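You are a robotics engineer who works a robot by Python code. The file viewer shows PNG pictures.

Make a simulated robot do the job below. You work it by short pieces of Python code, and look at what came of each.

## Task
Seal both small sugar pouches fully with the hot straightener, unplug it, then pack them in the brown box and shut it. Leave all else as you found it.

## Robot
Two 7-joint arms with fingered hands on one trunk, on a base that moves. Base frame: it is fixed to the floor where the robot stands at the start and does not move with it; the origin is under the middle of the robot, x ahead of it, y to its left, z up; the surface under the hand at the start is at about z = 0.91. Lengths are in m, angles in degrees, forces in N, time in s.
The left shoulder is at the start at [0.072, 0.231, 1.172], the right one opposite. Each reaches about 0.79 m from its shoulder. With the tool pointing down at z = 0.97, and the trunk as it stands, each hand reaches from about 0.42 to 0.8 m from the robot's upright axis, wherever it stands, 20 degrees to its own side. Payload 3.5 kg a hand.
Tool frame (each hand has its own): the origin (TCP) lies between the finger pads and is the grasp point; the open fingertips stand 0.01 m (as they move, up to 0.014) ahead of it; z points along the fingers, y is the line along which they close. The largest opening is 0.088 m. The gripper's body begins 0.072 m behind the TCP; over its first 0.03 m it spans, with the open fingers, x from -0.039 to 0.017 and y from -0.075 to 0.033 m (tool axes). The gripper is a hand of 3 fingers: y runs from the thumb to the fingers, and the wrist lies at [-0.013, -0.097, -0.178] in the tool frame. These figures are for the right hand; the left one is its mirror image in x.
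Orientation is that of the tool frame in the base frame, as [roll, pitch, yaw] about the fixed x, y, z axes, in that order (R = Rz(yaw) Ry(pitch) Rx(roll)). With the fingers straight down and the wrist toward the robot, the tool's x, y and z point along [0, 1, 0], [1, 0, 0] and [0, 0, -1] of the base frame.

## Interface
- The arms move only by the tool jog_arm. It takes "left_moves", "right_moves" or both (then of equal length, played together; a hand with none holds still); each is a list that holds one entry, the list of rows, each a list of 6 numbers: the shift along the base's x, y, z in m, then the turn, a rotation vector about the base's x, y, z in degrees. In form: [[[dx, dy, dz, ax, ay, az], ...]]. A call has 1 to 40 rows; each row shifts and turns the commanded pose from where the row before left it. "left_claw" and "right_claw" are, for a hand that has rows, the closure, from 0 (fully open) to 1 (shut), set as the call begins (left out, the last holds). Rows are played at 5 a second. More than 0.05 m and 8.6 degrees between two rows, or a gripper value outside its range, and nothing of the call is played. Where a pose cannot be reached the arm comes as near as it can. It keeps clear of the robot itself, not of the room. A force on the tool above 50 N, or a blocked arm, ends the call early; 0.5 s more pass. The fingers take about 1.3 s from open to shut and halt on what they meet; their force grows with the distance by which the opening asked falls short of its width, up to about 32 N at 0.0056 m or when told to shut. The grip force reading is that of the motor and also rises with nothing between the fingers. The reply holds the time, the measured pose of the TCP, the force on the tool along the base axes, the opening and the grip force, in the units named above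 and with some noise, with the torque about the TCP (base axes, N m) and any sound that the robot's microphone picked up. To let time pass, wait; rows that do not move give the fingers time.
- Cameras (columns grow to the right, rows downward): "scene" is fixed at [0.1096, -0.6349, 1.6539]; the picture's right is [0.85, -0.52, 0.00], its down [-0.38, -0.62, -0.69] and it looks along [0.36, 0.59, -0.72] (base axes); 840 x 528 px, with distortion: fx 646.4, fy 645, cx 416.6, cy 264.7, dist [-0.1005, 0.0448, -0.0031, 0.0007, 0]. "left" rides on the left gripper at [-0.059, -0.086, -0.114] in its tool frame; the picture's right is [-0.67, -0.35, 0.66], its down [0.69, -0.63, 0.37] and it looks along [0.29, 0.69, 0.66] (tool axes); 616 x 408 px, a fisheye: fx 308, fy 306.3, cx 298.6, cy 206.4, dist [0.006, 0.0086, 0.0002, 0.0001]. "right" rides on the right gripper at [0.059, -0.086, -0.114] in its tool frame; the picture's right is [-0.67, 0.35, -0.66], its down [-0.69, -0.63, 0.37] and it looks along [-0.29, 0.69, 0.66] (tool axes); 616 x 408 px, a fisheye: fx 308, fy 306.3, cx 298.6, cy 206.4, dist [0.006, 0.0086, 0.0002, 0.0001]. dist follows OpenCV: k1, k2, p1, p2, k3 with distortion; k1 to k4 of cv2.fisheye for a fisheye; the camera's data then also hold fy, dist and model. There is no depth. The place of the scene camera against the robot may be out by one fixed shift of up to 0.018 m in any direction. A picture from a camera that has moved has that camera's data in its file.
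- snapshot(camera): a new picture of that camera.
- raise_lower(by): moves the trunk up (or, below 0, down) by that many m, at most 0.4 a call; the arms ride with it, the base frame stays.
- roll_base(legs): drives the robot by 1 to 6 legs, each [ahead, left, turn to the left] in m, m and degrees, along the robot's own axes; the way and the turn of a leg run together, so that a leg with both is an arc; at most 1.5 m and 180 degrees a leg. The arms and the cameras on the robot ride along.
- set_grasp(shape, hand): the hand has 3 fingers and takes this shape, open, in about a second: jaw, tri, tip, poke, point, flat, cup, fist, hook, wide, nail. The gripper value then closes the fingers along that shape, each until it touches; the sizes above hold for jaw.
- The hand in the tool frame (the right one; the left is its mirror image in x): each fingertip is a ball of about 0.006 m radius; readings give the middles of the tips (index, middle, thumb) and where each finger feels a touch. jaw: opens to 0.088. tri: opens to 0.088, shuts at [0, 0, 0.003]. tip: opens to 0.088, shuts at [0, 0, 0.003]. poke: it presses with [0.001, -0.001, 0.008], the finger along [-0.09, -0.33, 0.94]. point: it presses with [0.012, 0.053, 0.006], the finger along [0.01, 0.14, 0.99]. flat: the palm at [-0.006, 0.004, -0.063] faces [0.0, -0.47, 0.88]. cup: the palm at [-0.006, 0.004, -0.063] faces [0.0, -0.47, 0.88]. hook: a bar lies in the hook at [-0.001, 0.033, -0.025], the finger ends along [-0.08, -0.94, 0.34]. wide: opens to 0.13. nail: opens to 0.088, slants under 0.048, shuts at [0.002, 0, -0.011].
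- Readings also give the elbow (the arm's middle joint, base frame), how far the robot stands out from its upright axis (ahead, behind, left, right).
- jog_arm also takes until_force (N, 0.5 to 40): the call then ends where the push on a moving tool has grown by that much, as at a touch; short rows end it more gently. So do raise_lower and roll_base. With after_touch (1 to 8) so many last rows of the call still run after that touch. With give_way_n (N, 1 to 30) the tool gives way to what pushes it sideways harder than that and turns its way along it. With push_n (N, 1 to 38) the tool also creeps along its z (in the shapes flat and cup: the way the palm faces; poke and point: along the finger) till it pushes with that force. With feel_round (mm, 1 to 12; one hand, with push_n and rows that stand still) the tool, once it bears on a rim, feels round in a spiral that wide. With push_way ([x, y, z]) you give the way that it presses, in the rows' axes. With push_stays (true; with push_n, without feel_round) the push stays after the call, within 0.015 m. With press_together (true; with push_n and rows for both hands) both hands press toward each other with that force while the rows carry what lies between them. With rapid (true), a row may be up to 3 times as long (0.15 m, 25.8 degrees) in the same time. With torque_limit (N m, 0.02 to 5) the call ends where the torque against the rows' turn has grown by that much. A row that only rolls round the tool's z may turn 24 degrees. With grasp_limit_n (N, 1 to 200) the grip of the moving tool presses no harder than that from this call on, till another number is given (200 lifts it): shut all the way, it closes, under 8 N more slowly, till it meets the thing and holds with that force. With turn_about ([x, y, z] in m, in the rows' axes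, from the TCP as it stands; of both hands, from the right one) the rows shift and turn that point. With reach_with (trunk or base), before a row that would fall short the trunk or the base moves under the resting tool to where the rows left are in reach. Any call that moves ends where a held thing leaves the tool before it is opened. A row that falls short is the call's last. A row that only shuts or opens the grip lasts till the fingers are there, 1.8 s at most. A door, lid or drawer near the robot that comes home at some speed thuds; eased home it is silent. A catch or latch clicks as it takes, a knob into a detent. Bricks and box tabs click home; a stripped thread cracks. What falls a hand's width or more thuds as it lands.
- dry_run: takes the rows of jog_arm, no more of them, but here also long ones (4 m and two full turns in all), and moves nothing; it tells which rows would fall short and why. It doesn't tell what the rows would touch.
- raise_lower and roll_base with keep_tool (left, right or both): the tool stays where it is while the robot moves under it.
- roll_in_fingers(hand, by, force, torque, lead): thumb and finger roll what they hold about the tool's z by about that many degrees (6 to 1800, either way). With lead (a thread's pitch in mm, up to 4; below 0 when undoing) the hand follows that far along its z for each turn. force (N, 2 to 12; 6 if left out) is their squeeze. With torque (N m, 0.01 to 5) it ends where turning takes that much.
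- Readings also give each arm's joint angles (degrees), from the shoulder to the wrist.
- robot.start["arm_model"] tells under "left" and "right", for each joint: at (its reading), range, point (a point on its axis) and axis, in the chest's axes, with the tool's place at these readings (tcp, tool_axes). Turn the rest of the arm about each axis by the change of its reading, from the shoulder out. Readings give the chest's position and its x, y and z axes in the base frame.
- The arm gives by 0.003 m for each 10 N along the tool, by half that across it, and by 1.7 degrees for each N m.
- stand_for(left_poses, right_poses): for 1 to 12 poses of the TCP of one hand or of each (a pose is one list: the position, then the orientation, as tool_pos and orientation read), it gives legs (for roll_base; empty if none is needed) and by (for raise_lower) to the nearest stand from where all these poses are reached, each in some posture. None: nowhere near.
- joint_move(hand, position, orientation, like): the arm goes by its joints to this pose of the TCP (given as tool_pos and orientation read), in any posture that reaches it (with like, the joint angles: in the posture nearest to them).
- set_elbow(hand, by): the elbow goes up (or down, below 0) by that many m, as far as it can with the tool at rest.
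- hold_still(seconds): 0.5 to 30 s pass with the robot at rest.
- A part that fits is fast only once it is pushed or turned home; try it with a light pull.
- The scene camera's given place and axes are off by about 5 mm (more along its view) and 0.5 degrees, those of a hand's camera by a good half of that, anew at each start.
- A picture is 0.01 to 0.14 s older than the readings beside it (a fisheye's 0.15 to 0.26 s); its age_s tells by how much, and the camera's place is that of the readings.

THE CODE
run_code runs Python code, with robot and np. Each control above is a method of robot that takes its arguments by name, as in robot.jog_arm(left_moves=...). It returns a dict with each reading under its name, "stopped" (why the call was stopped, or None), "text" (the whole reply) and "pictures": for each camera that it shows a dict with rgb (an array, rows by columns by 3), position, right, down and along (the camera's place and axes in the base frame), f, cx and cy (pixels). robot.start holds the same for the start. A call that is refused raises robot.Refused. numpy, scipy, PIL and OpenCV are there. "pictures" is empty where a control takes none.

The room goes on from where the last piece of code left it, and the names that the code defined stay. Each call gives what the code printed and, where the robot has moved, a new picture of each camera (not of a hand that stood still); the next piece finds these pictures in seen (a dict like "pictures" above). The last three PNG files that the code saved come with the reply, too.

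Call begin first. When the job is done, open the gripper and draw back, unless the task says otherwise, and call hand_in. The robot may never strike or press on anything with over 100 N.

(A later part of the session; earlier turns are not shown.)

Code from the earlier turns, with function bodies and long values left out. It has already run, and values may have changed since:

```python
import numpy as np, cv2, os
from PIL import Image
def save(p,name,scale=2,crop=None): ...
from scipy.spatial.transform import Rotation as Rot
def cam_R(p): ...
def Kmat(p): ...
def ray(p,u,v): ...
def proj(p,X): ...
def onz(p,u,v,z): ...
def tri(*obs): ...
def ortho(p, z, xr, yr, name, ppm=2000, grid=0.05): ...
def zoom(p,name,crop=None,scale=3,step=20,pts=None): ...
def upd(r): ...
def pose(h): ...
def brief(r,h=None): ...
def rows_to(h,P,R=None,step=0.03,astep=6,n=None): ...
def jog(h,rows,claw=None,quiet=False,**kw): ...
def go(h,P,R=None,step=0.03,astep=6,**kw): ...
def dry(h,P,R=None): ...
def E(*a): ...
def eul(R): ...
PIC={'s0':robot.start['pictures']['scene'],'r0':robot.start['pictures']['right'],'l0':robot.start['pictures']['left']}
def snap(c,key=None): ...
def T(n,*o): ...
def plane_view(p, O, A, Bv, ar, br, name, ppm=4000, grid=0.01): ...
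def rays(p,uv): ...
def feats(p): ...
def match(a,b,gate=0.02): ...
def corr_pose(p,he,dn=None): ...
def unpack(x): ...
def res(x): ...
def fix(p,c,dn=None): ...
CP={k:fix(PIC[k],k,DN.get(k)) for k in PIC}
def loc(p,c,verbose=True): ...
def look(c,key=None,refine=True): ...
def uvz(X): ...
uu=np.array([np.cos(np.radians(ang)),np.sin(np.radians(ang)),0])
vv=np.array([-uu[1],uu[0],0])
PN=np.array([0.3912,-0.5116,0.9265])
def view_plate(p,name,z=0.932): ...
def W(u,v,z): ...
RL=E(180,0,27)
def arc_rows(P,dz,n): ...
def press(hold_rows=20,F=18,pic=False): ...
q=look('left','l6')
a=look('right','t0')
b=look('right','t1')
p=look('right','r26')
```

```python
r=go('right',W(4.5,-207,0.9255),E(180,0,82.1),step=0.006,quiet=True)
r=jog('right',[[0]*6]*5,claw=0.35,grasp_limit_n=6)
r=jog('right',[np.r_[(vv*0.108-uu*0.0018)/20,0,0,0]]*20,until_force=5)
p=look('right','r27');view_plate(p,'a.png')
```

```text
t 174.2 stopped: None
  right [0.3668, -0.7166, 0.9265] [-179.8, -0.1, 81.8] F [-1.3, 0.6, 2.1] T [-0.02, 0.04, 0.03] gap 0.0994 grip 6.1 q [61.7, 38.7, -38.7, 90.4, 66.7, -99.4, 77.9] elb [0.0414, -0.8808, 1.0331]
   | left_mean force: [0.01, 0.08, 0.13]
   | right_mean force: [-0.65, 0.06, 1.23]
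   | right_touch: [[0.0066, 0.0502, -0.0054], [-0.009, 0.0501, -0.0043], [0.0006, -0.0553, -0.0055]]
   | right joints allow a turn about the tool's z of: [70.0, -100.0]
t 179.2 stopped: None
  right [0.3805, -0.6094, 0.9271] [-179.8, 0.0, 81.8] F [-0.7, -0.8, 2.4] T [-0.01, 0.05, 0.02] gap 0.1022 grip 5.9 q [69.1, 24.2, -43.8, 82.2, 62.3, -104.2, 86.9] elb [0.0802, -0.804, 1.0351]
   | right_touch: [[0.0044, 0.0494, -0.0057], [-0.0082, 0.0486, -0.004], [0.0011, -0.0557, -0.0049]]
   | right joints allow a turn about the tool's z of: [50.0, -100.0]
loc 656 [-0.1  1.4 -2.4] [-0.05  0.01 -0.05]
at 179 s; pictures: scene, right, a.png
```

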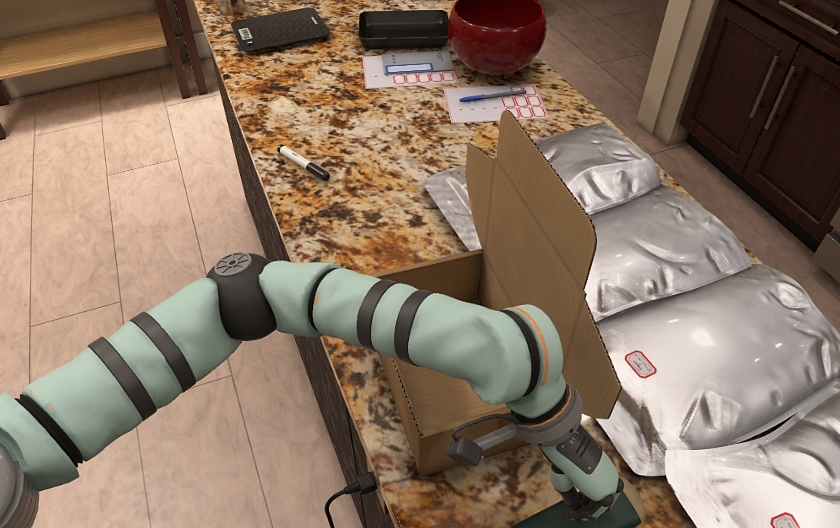

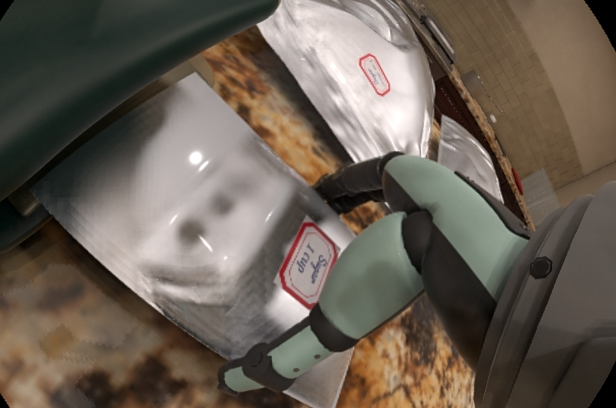

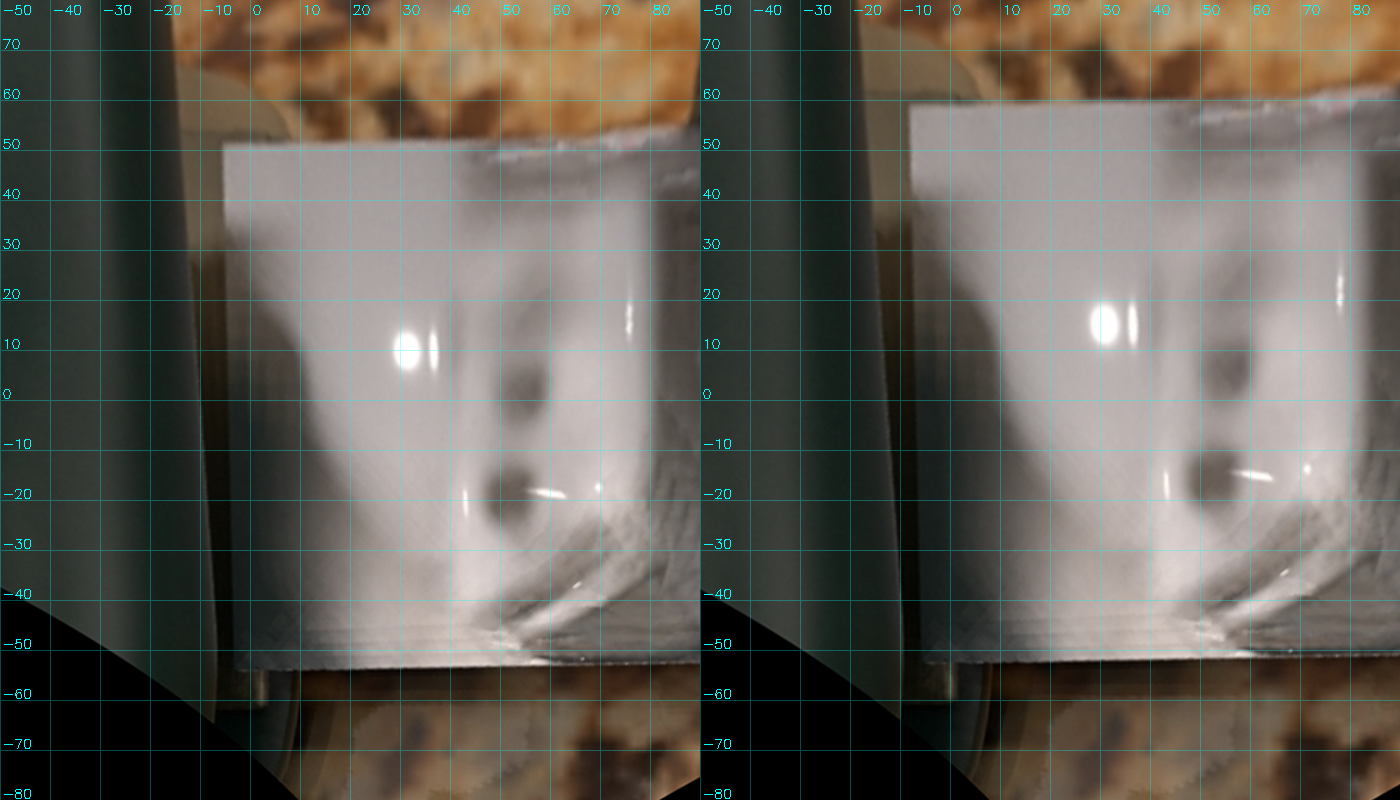

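```python
r=jog('right',[np.r_[(vv*0.0285+uu*0.0006)/9,0,0,-0.09]]*9,until_force=5)
r=jog('right',[[0]*6]*3,claw=0.05,quiet=True)
r=jog('right',[np.r_[-vv*0.004+[0,0,0.015],0,0,0]]*5,quiet=True)
r=jog('right',[[0]*6]*3,claw=0.8,grasp_limit_n=200,quiet=True)
RV=E(0,0,15)*E(0,-42,0)*E(180,0,90)
dry('right',W(-20,-85,0.985),RV)
r=go('right',W(-20,-85,0.985),RV,step=0.015)
a=look('right','v0');zoom(a,'a.png',(0,40,380,408),3)
```

```text
t 183.5 stopped: None
  right [0.3858, -0.5821, 0.9272] [-179.6, 0.0, 81.2] F [-0.6, -1.9, 3.3] T [0.03, 0.07, -0.02] gap 0.1027 grip 6.0 q [71.3, 19.9, -44.8, 78.1, 61.1, -104.7, 88.6] elb [0.0867, -0.7776, 1.0404]
   | right_touch: [[0.005, 0.0476, -0.0063], [-0.009, 0.049, -0.004], [-0.0005, -0.0558, -0.0044]]
   | right joints allow a turn about the tool's z of: [40.0, -100.0]
every row is in reach
right fingertips at the last pose, as now bent (base frame): [[0.373, -0.585, 0.994], [0.377, -0.598, 0.995], [0.346, -0.597, 0.97]]
t 191.8 stopped: None
  right [0.3589, -0.5952, 0.9856] [137.5, -0.4, 105.1] F [0.2, 0.4, 0.2] T [0.02, 0.04, 0.01] gap 0.0265 grip 0.1 q [52.9, 38.5, -47.5, 111.0, 13.8, -60.1, 78.0] elb [0.0141, -0.8884, 0.9931]
   | right joints allow a turn about the tool's z of: [80.0, -200.0]
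loc 125 [ 0.6  0.3 -0.5] [ 0.01 -0.    0.01]
at 192 s; pictures: scene, right, a.png
```

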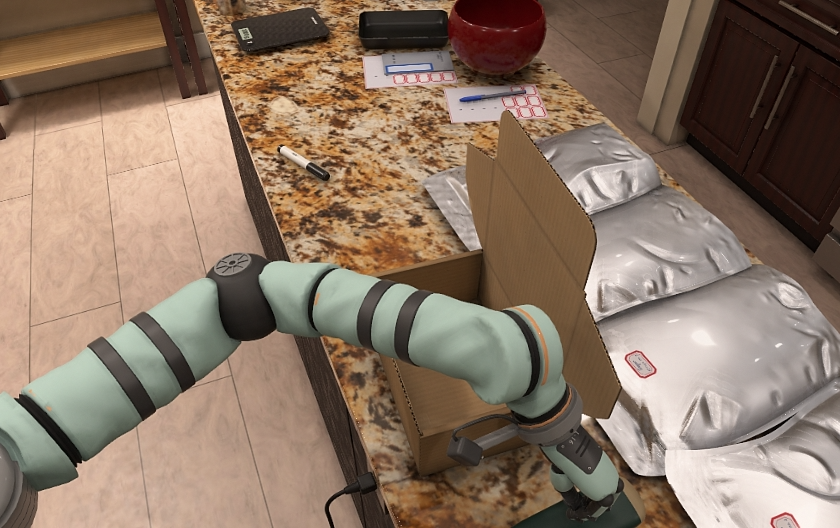

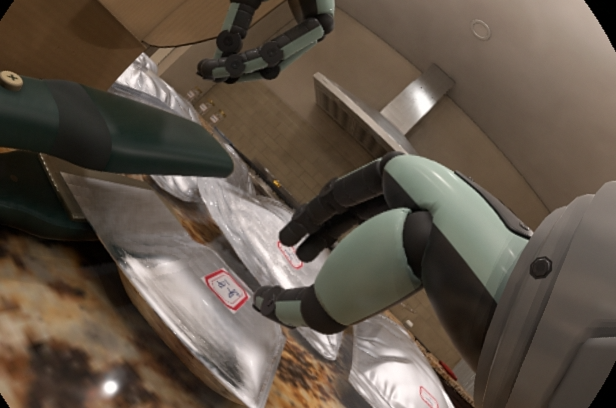

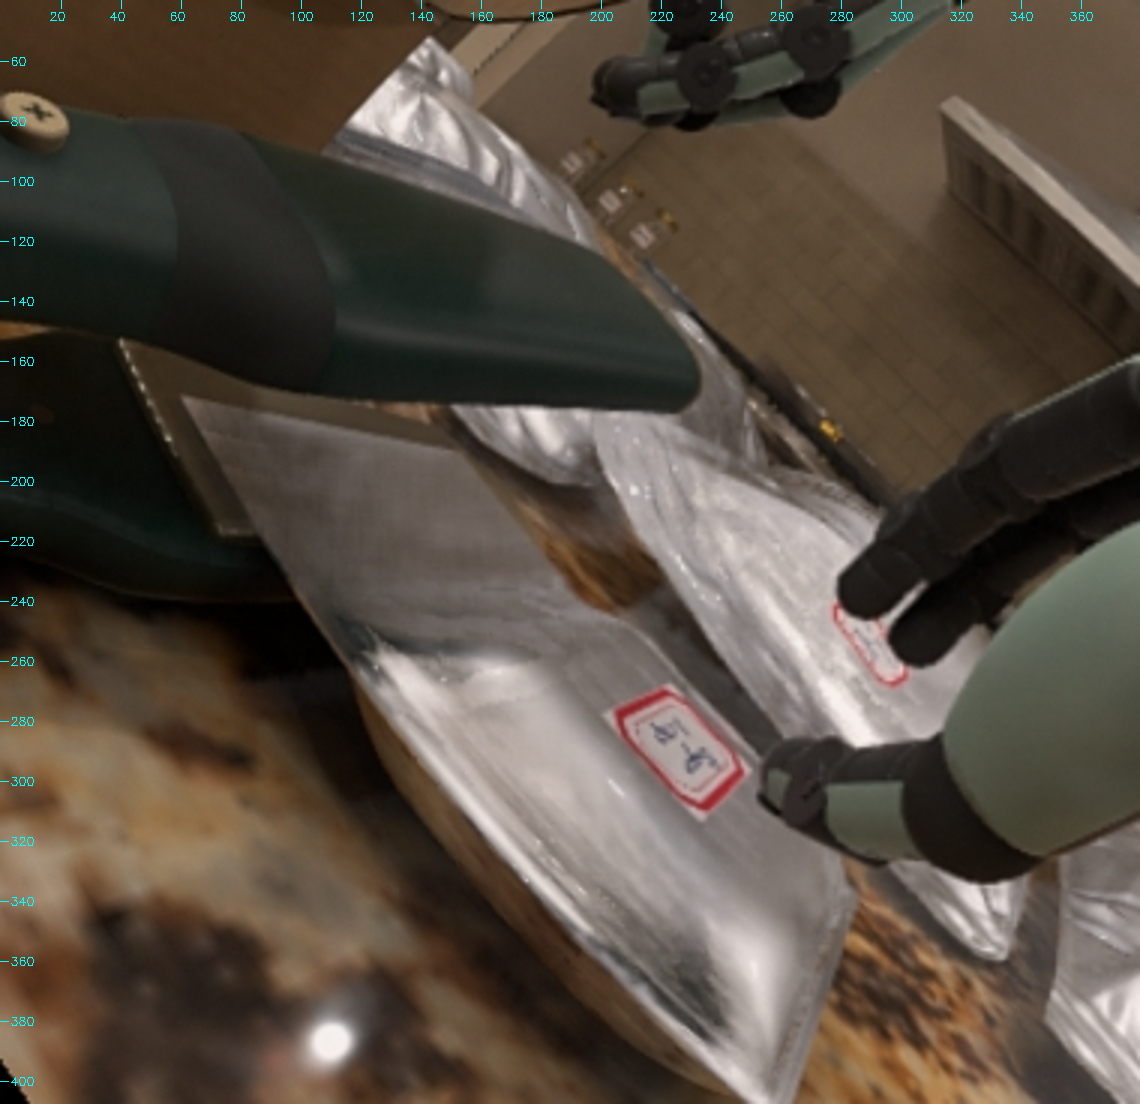

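```python
def press(holds=(10,25),F=22,v=24,u=-23):
    r=go('left',W(u,v,1.003),RL,step=0.008,quiet=True)
    P=W(u,v,0.9965)
    r=jog('left',[[0,0,-0.0065,0,0,0]]+arc_rows(P,0.968-P[2],6),quiet=True)
    if 'heard' in r['text']: print([l for l in r['text'].split('\n') if 'heard' in l])
    P1,_=pose('left')
    r=jog('left',arc_rows(P1,-0.024,12),until_force=5)
    print('touch',uvz(pose('left')[0]))
    out=[]
    for n in holds:
        r=jog('left',[[0]*6]*n,push_n=F,push_stays=True)
        print('pressed',uvz(pose('left')[0]))
        out.append(snap('right'))
    P2,_=pose('left')
    r=jog('left',arc_rows(P2,0.045,9)+[[0,0,0.01,0,0,0]]*2)
    return out
o=press()
b=look('right','v1')
zoom(o[0],'a.png',(0,120,280,408),4);zoom(o[1],'b.png',(0,120,280,408),4);zoom(b,'c.png',(0,120,280,408),4)
```

```text
['heard: click']
t 199.7 stopped: stopped in row 8 (left hand): the force on the tool changed by as much as was asked; the commanded pose now lies on the row's line, as far along as the tool got
  left [0.38, -0.4873, 0.9587] [179.8, -0.1, 27.0] F [-1.5, -0.5, 3.3] T [0.0, 0.01, 0.04] gap 0.0 grip 32.1 q [77.3, 45.4, -56.9, 82.4, 101.9, -69.7, 13.8] elb [0.1731, -0.1651, 1.1144]
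   | left joints allow a turn about the tool's z of: [60.0, -150.0]
   | stopped in row 8 (left hand): the force on the tool changed by as much as was asked; the commanded pose now lies on the row's line, as far along as the tool got
touch [-14.4  22.5 958.7]
t 202.0 stopped: None
  left [0.3802, -0.4902, 0.9563] [179.6, 0.1, 27.1] F [2.8, -5.3, 19.9] T [-0.02, 0.0, -0.02] gap 0.0 grip 31.8 q [76.9, 44.8, -56.8, 81.5, 101.7, -69.1, 13.2] elb [0.1692, -0.1682, 1.1085]
   | left_mean force: [3.04, -2.54, 18.23]
   | left_touch: [[-0.0008, -0.0018, 0.003], -, -]
   | right_mean force: [0.02, 0.13, 0.0]
   | left joints allow a turn about the tool's z of: [60.0, -150.0]
pressed [-13.8  19.7 956.3]
t 207.2 stopped: None
  left [0.3805, -0.4904, 0.954] [179.8, 0.2, 27.1] F [5.0, -5.1, 22.1] T [0.08, 0.13, 0.03] gap 0.0 grip 32.8 q [76.8, 44.7, -56.9, 81.5, 101.6, -69.1, 13.2] elb [0.1698, -0.1698, 1.1094]
   | left_mean force: [4.25, -4.82, 21.63]
   | left_touch: [[-0.0064, -0.0063, 0.0017], [0.0056, -0.0028, 0.0002], -]
   | right_mean force: [0.0, 0.09, 0.06]
   | left joints allow a turn about the tool's z of: [60.0, -150.0]
pressed [-13.5  19.5 954. ]
t 209.8 stopped: None
  left [0.3718, -0.485, 1.0093] [179.9, 0.2, 27.1] F [-0.1, -0.1, -0.6] T [0.01, 0.0, -0.01] gap 0.0 grip 32.1 q [81.8, 48.1, -56.0, 85.3, 106.8, -74.7, 18.4] elb [0.1723, -0.1599, 1.1417]
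   | left joints allow a turn about the tool's z of: [70.0, -140.0]
loc 103 [ 1.9 -0.2 -0.7] [-0.07  0.02 -0.05]
at 210 s; pictures: scene, left, a.png, b.png, c.png
```

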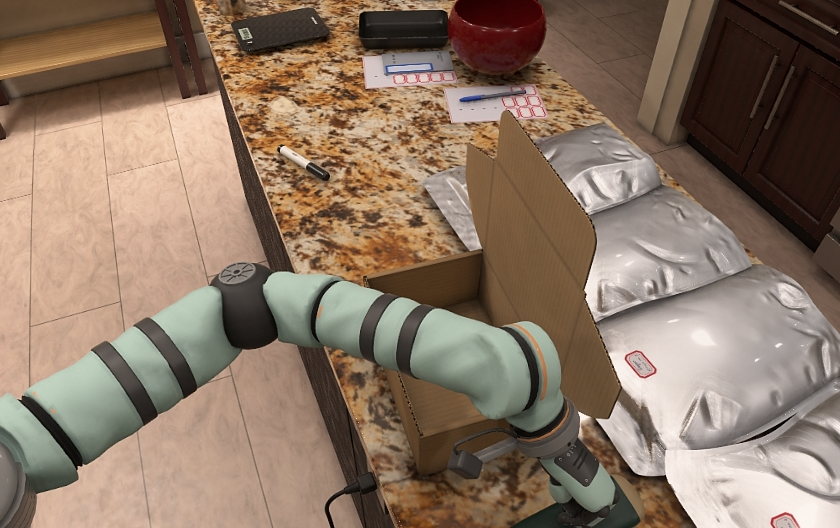

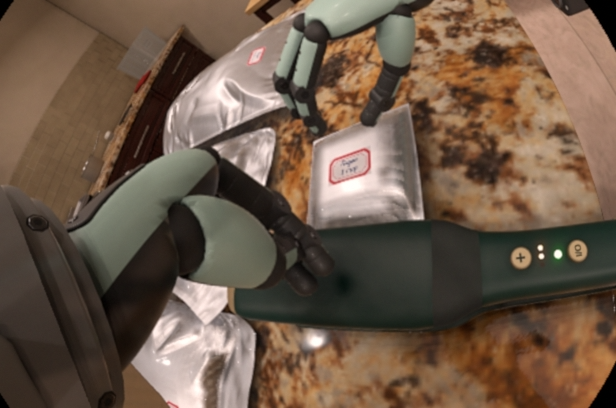

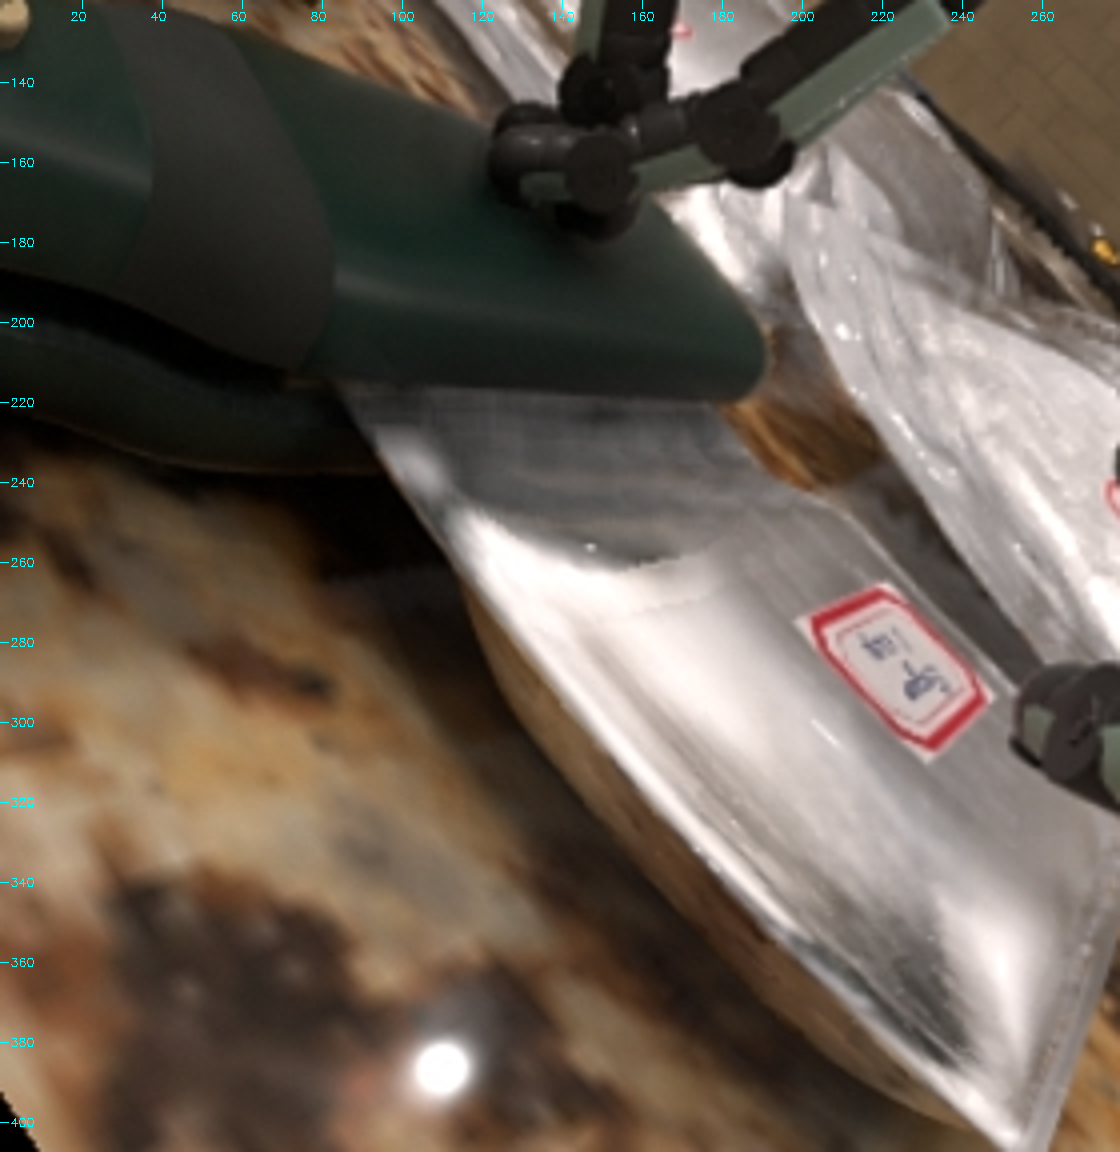

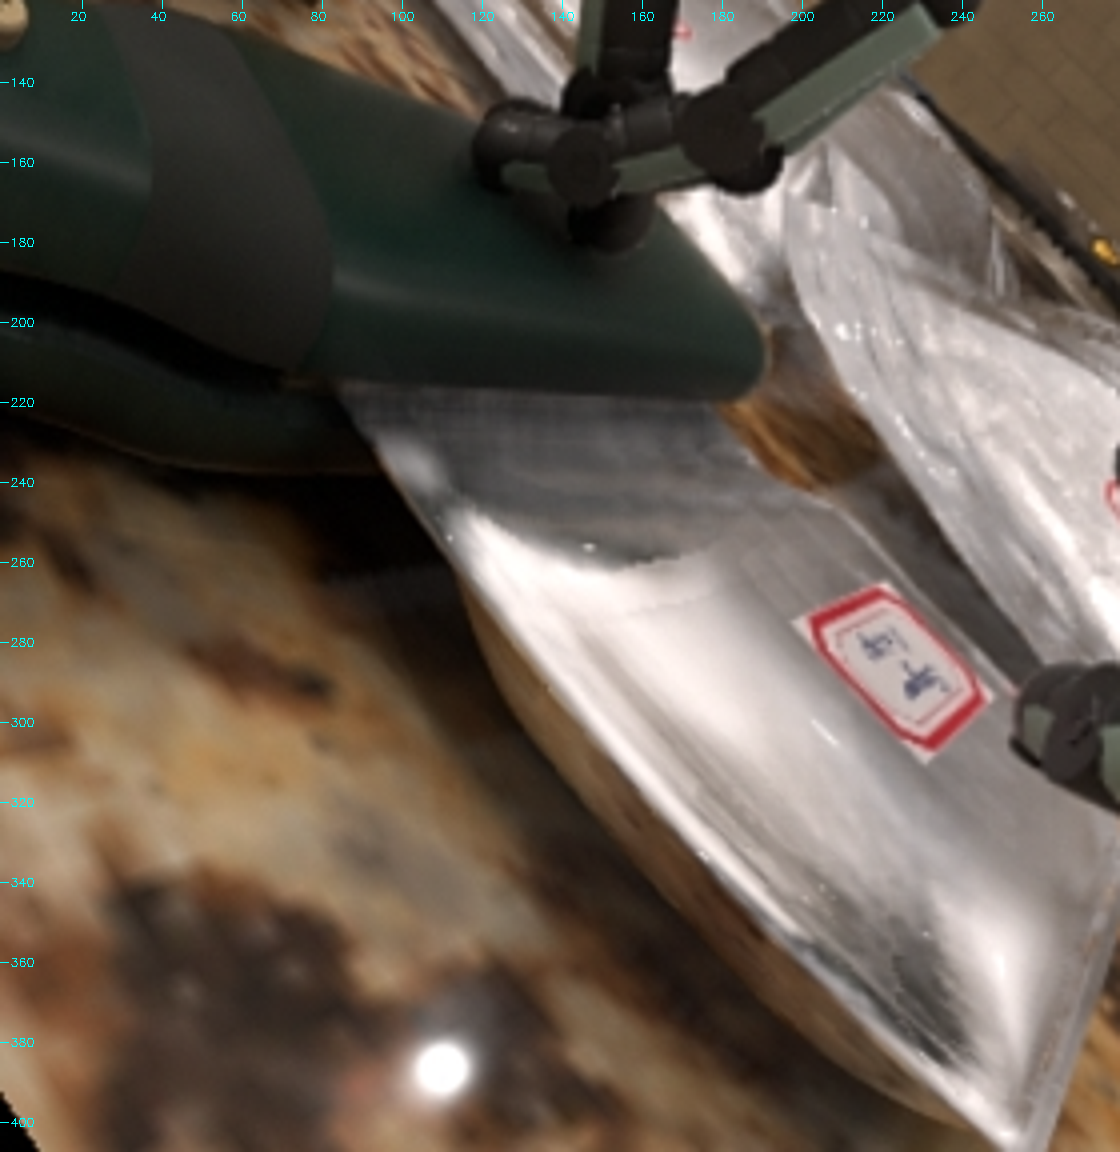

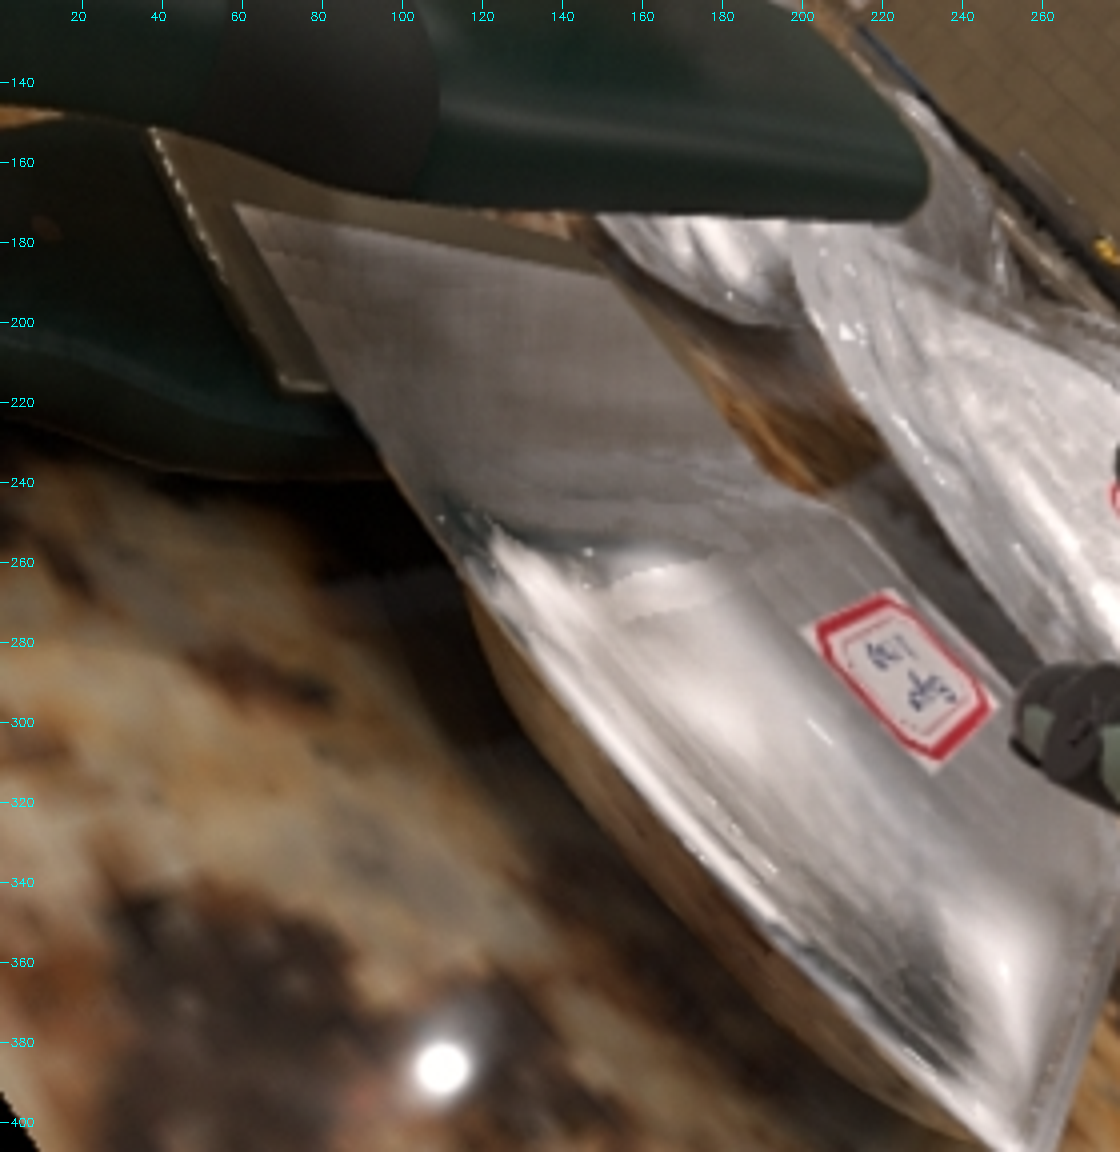

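```python
def enh(im,lo=None,hi=None):
    g=im.astype(float);lo=np.percentile(g,2) if lo is None else lo;hi=np.percentile(g,98) if hi is None else hi
    return np.clip((g-lo)/(hi-lo)*255,0,255).astype(np.uint8)
A=[plane_view(CP[k],[PN[0],PN[1],0.932],-vv,uu,(-0.05,0.04),(-0.065,0.065),None,ppm=7000,grid=0) for k in('v0','v1')]
Image.fromarray(np.hstack([enh(x,60,170) for x in A])).save('a.png')
A=[plane_view(CP[k],[PN[0],PN[1],0.927],uu,vv,(-0.2,-0.05),(-0.01,0.06),None,ppm=8000,grid=0) for k in('r7','r9','r10','r11')]
Image.fromarray(np.vstack([enh(x,10,90) for x in A])[::2,::1][:,:]).save('b.png') if False else Image.fromarray(np.vstack([enh(x,10,90)[100:450] for x in A])).save('b.png')
```

```text
at 210 s; pictures: a.png, b.png
```

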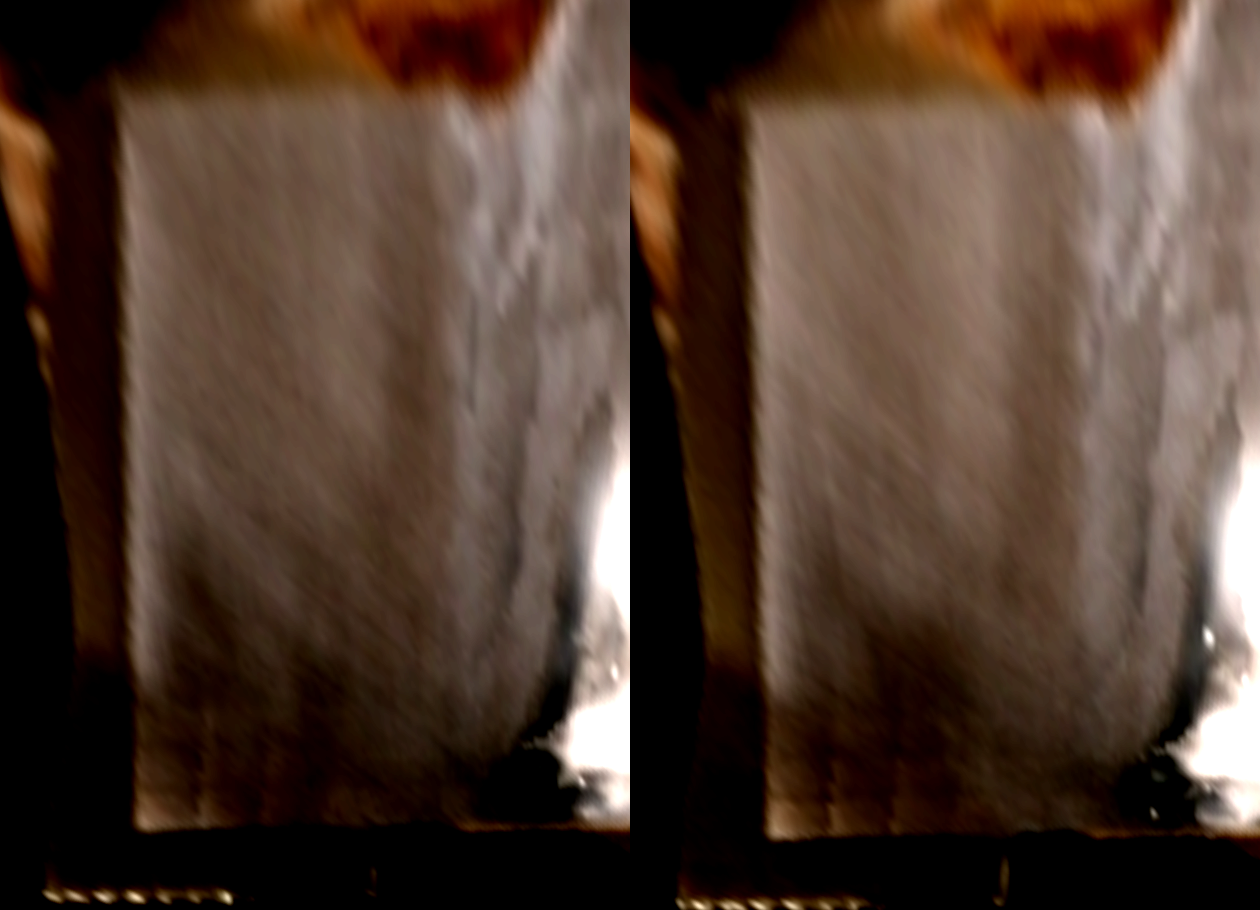

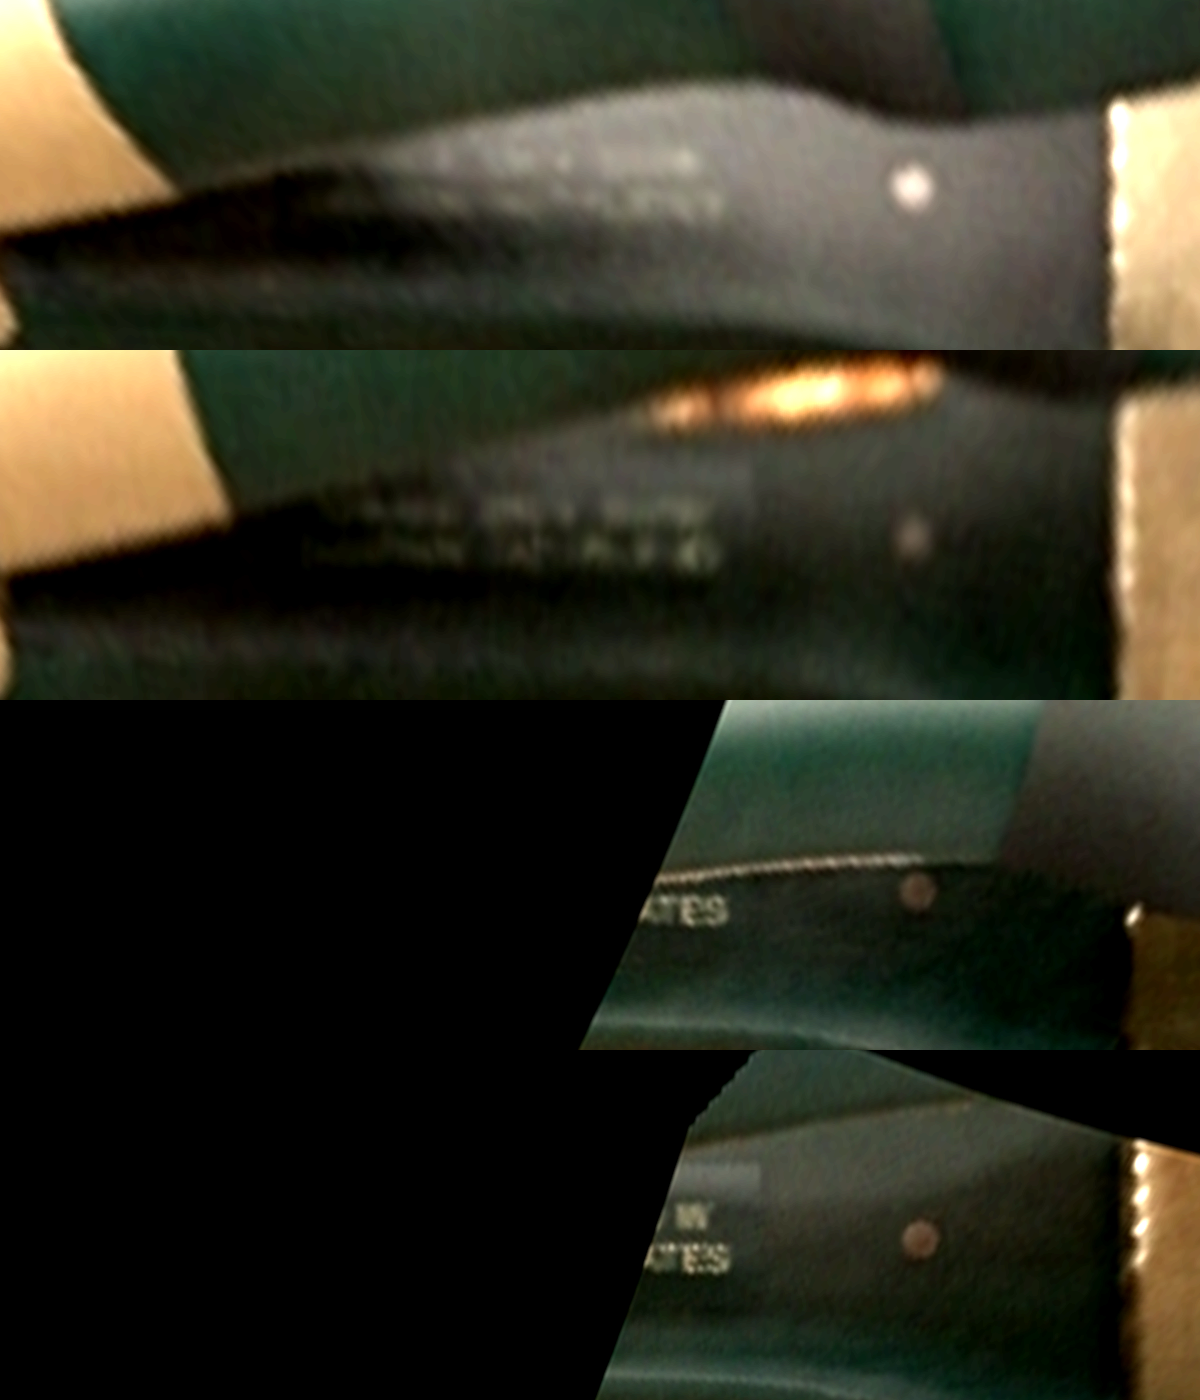

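```python
r=go('left',W(-23,40,1.015),RL,step=0.008,quiet=True)
o2=press(holds=(8,12),F=20,v=40)
b=look('right','v2')
zoom(o2[1],'a.png',(0,120,280,408),4);zoom(b,'b.png',(0,120,280,408),4)
```

```text
t 215.8 stopped: stopped in row 10 (left hand): the force on the tool changed by as much as was asked; the commanded pose now lies on the row's line, as far along as the tool got
  left [0.3813, -0.4706, 0.955] [-179.7, -0.2, 27.0] F [-0.2, 1.0, 4.2] T [-0.04, 0.04, 0.0] gap 0.0 grip 32.5 q [75.9, 47.0, -56.0, 83.0, 102.5, -70.3, 12.5] elb [0.1678, -0.1556, 1.1105]
   | left_touch: [[-0.0057, -0.0031, -0.0006], -, -]
   | left joints allow a turn about the tool's z of: [60.0, -150.0]
   | heard: click
   | stopped in row 10 (left hand): the force on the tool changed by as much as was asked; the commanded pose now lies on the row's line, as far along as the tool got
touch [-15.4  39.3 955. ]
t 217.5 stopped: None
  left [0.3811, -0.4703, 0.9528] [179.8, -0.3, 27.2] F [1.0, 3.0, 20.0] T [-0.09, 0.0, 0.0] gap 0.0 grip 31.7 q [75.2, 46.7, -55.8, 82.5, 102.0, -69.5, 11.6] elb [0.167, -0.1567, 1.1054]
   | left_mean force: [1.64, 1.15, 16.25]
   | left_touch: [[-0.006, -0.0073, -0.0008], [0.0058, -0.0014, 0.0021], -]
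   | right_mean force: [0.1, -0.17, -0.12]
   | left joints allow a turn about the tool's z of: [60.0, -120.0]
pressed [-15.7  39.5 952.8]
t 220.2 stopped: None
  left [0.381, -0.4701, 0.9526] [179.7, -0.3, 27.2] F [-0.8, 3.6, 20.3] T [-0.12, 0.03, 0.01] gap 0.0 grip 31.8 q [75.2, 46.7, -55.8, 82.6, 101.9, -69.4, 11.6] elb [0.167, -0.1567, 1.1054]
   | left_mean force: [-0.33, 3.57, 19.96]
   | left_touch: [[-0.0062, -0.0076, -0.0004], [0.0057, -0.0017, 0.0033], -]
   | right_mean force: [0.12, -0.05, 0.03]
   | left joints allow a turn about the tool's z of: [60.0, -120.0]
pressed [-15.8  39.7 952.6]
t 222.8 stopped: None
  left [0.3731, -0.4691, 1.0095] [-179.6, -0.3, 27.0] F [-0.5, 0.2, -0.5] T [0.0, -0.01, -0.03] gap 0.0 grip 32.1 q [80.7, 50.0, -55.0, 86.2, 107.5, -75.4, 17.2] elb [0.1669, -0.1485, 1.1375]
   | left joints allow a turn about the tool's z of: [70.0, -140.0]
loc 105 [1.2 0.8 0.5] [ 0.01 -0.01 -0.1 ]
at 223 s; pictures: scene, left, a.png, b.png
```

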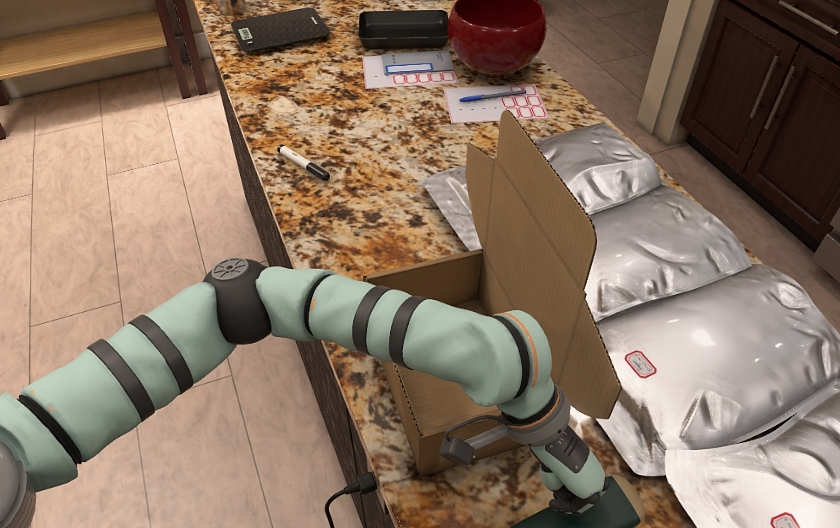

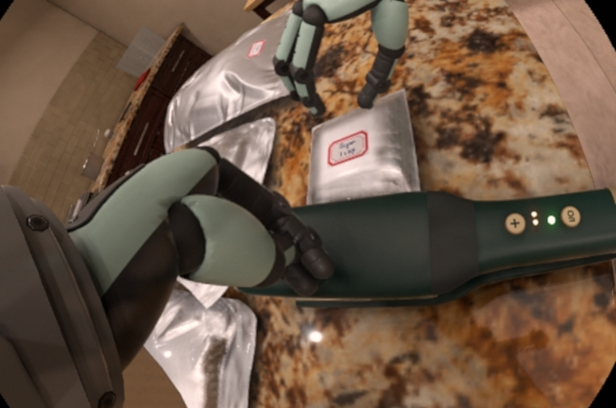

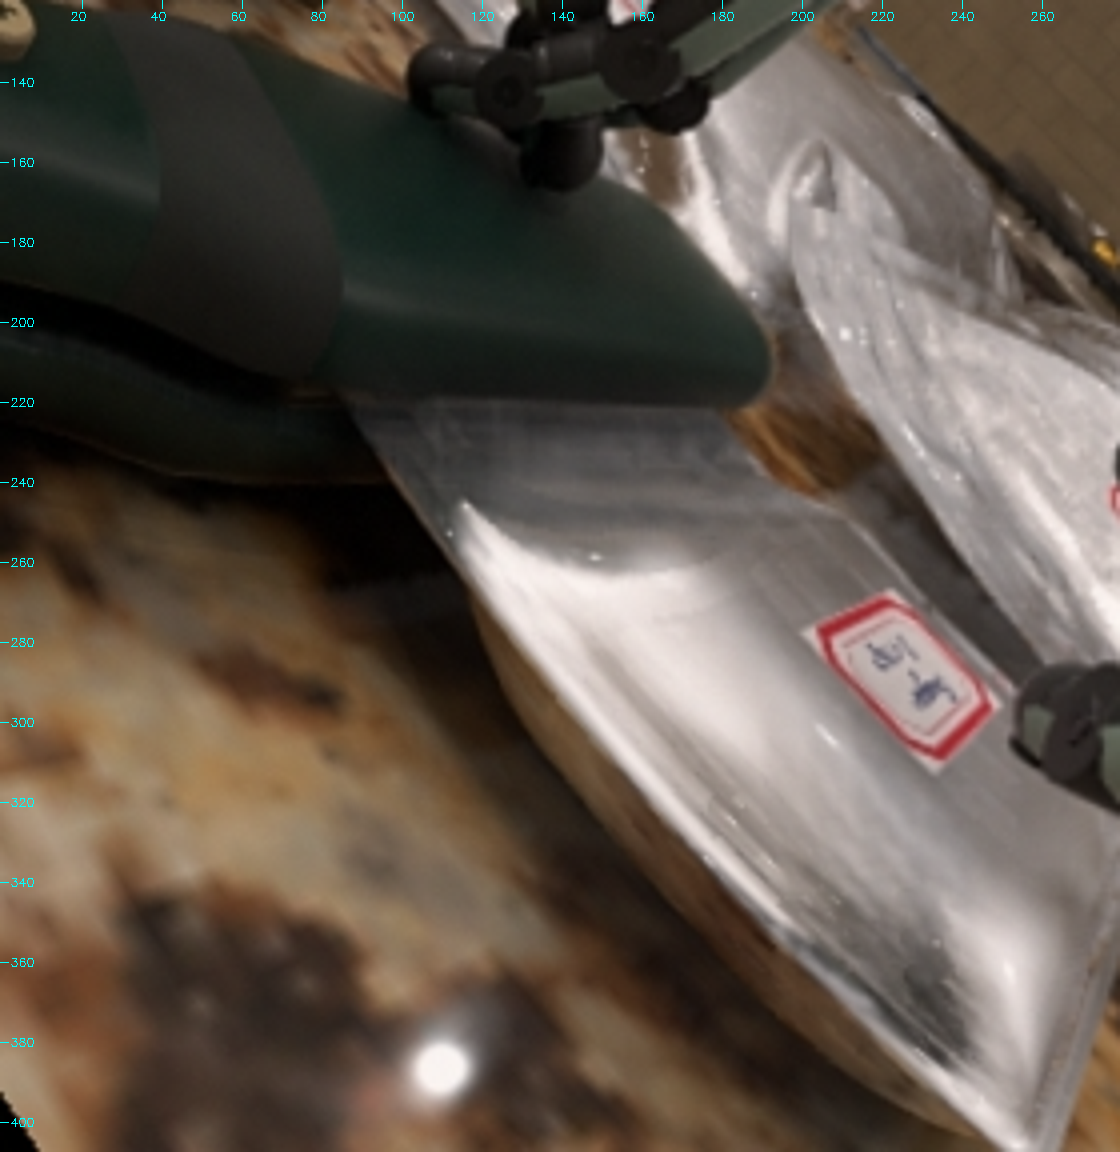

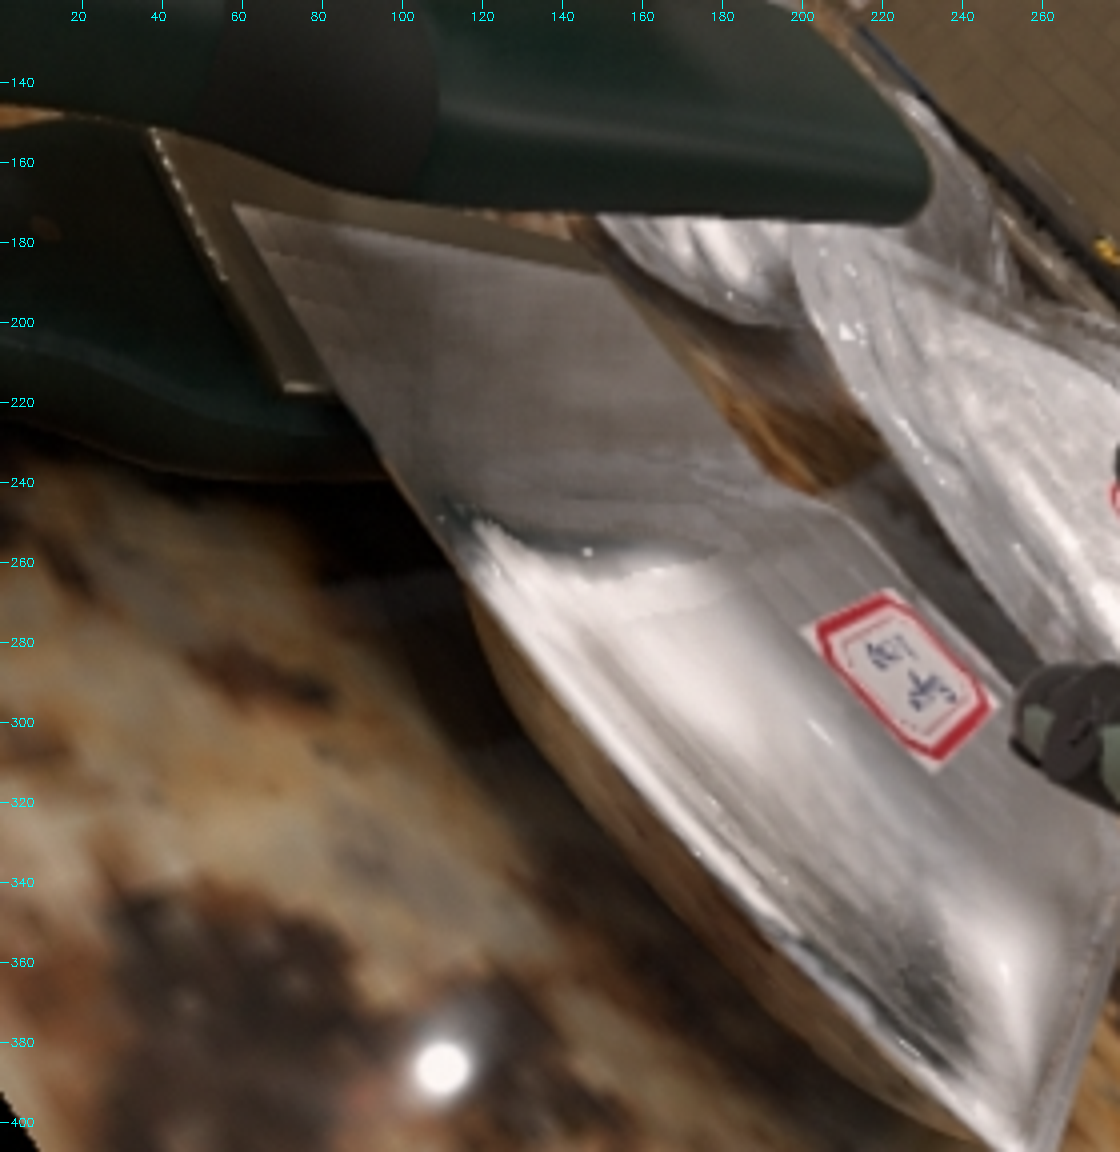

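```python
A=[enh(plane_view(CP[k],[PN[0],PN[1],0.932],-vv,uu,(o-0.01,o+0.06),(-0.065,0.065),None,ppm=6000,grid=0),90,230) for k,o in(('r20',0.021),('r24',0.018),('r26',0.103))]
Image.fromarray(np.hstack(A)).save('a.png')
a=zoom(PIC['l3'],None,(345,200,475,310),6,0);b=zoom(PIC['l6'],None,(335,0,465,110),6,0)
Image.fromarray(np.hstack([a,b])).save('b.png')
```

```text
at 223 s; pictures: a.png, b.png
```

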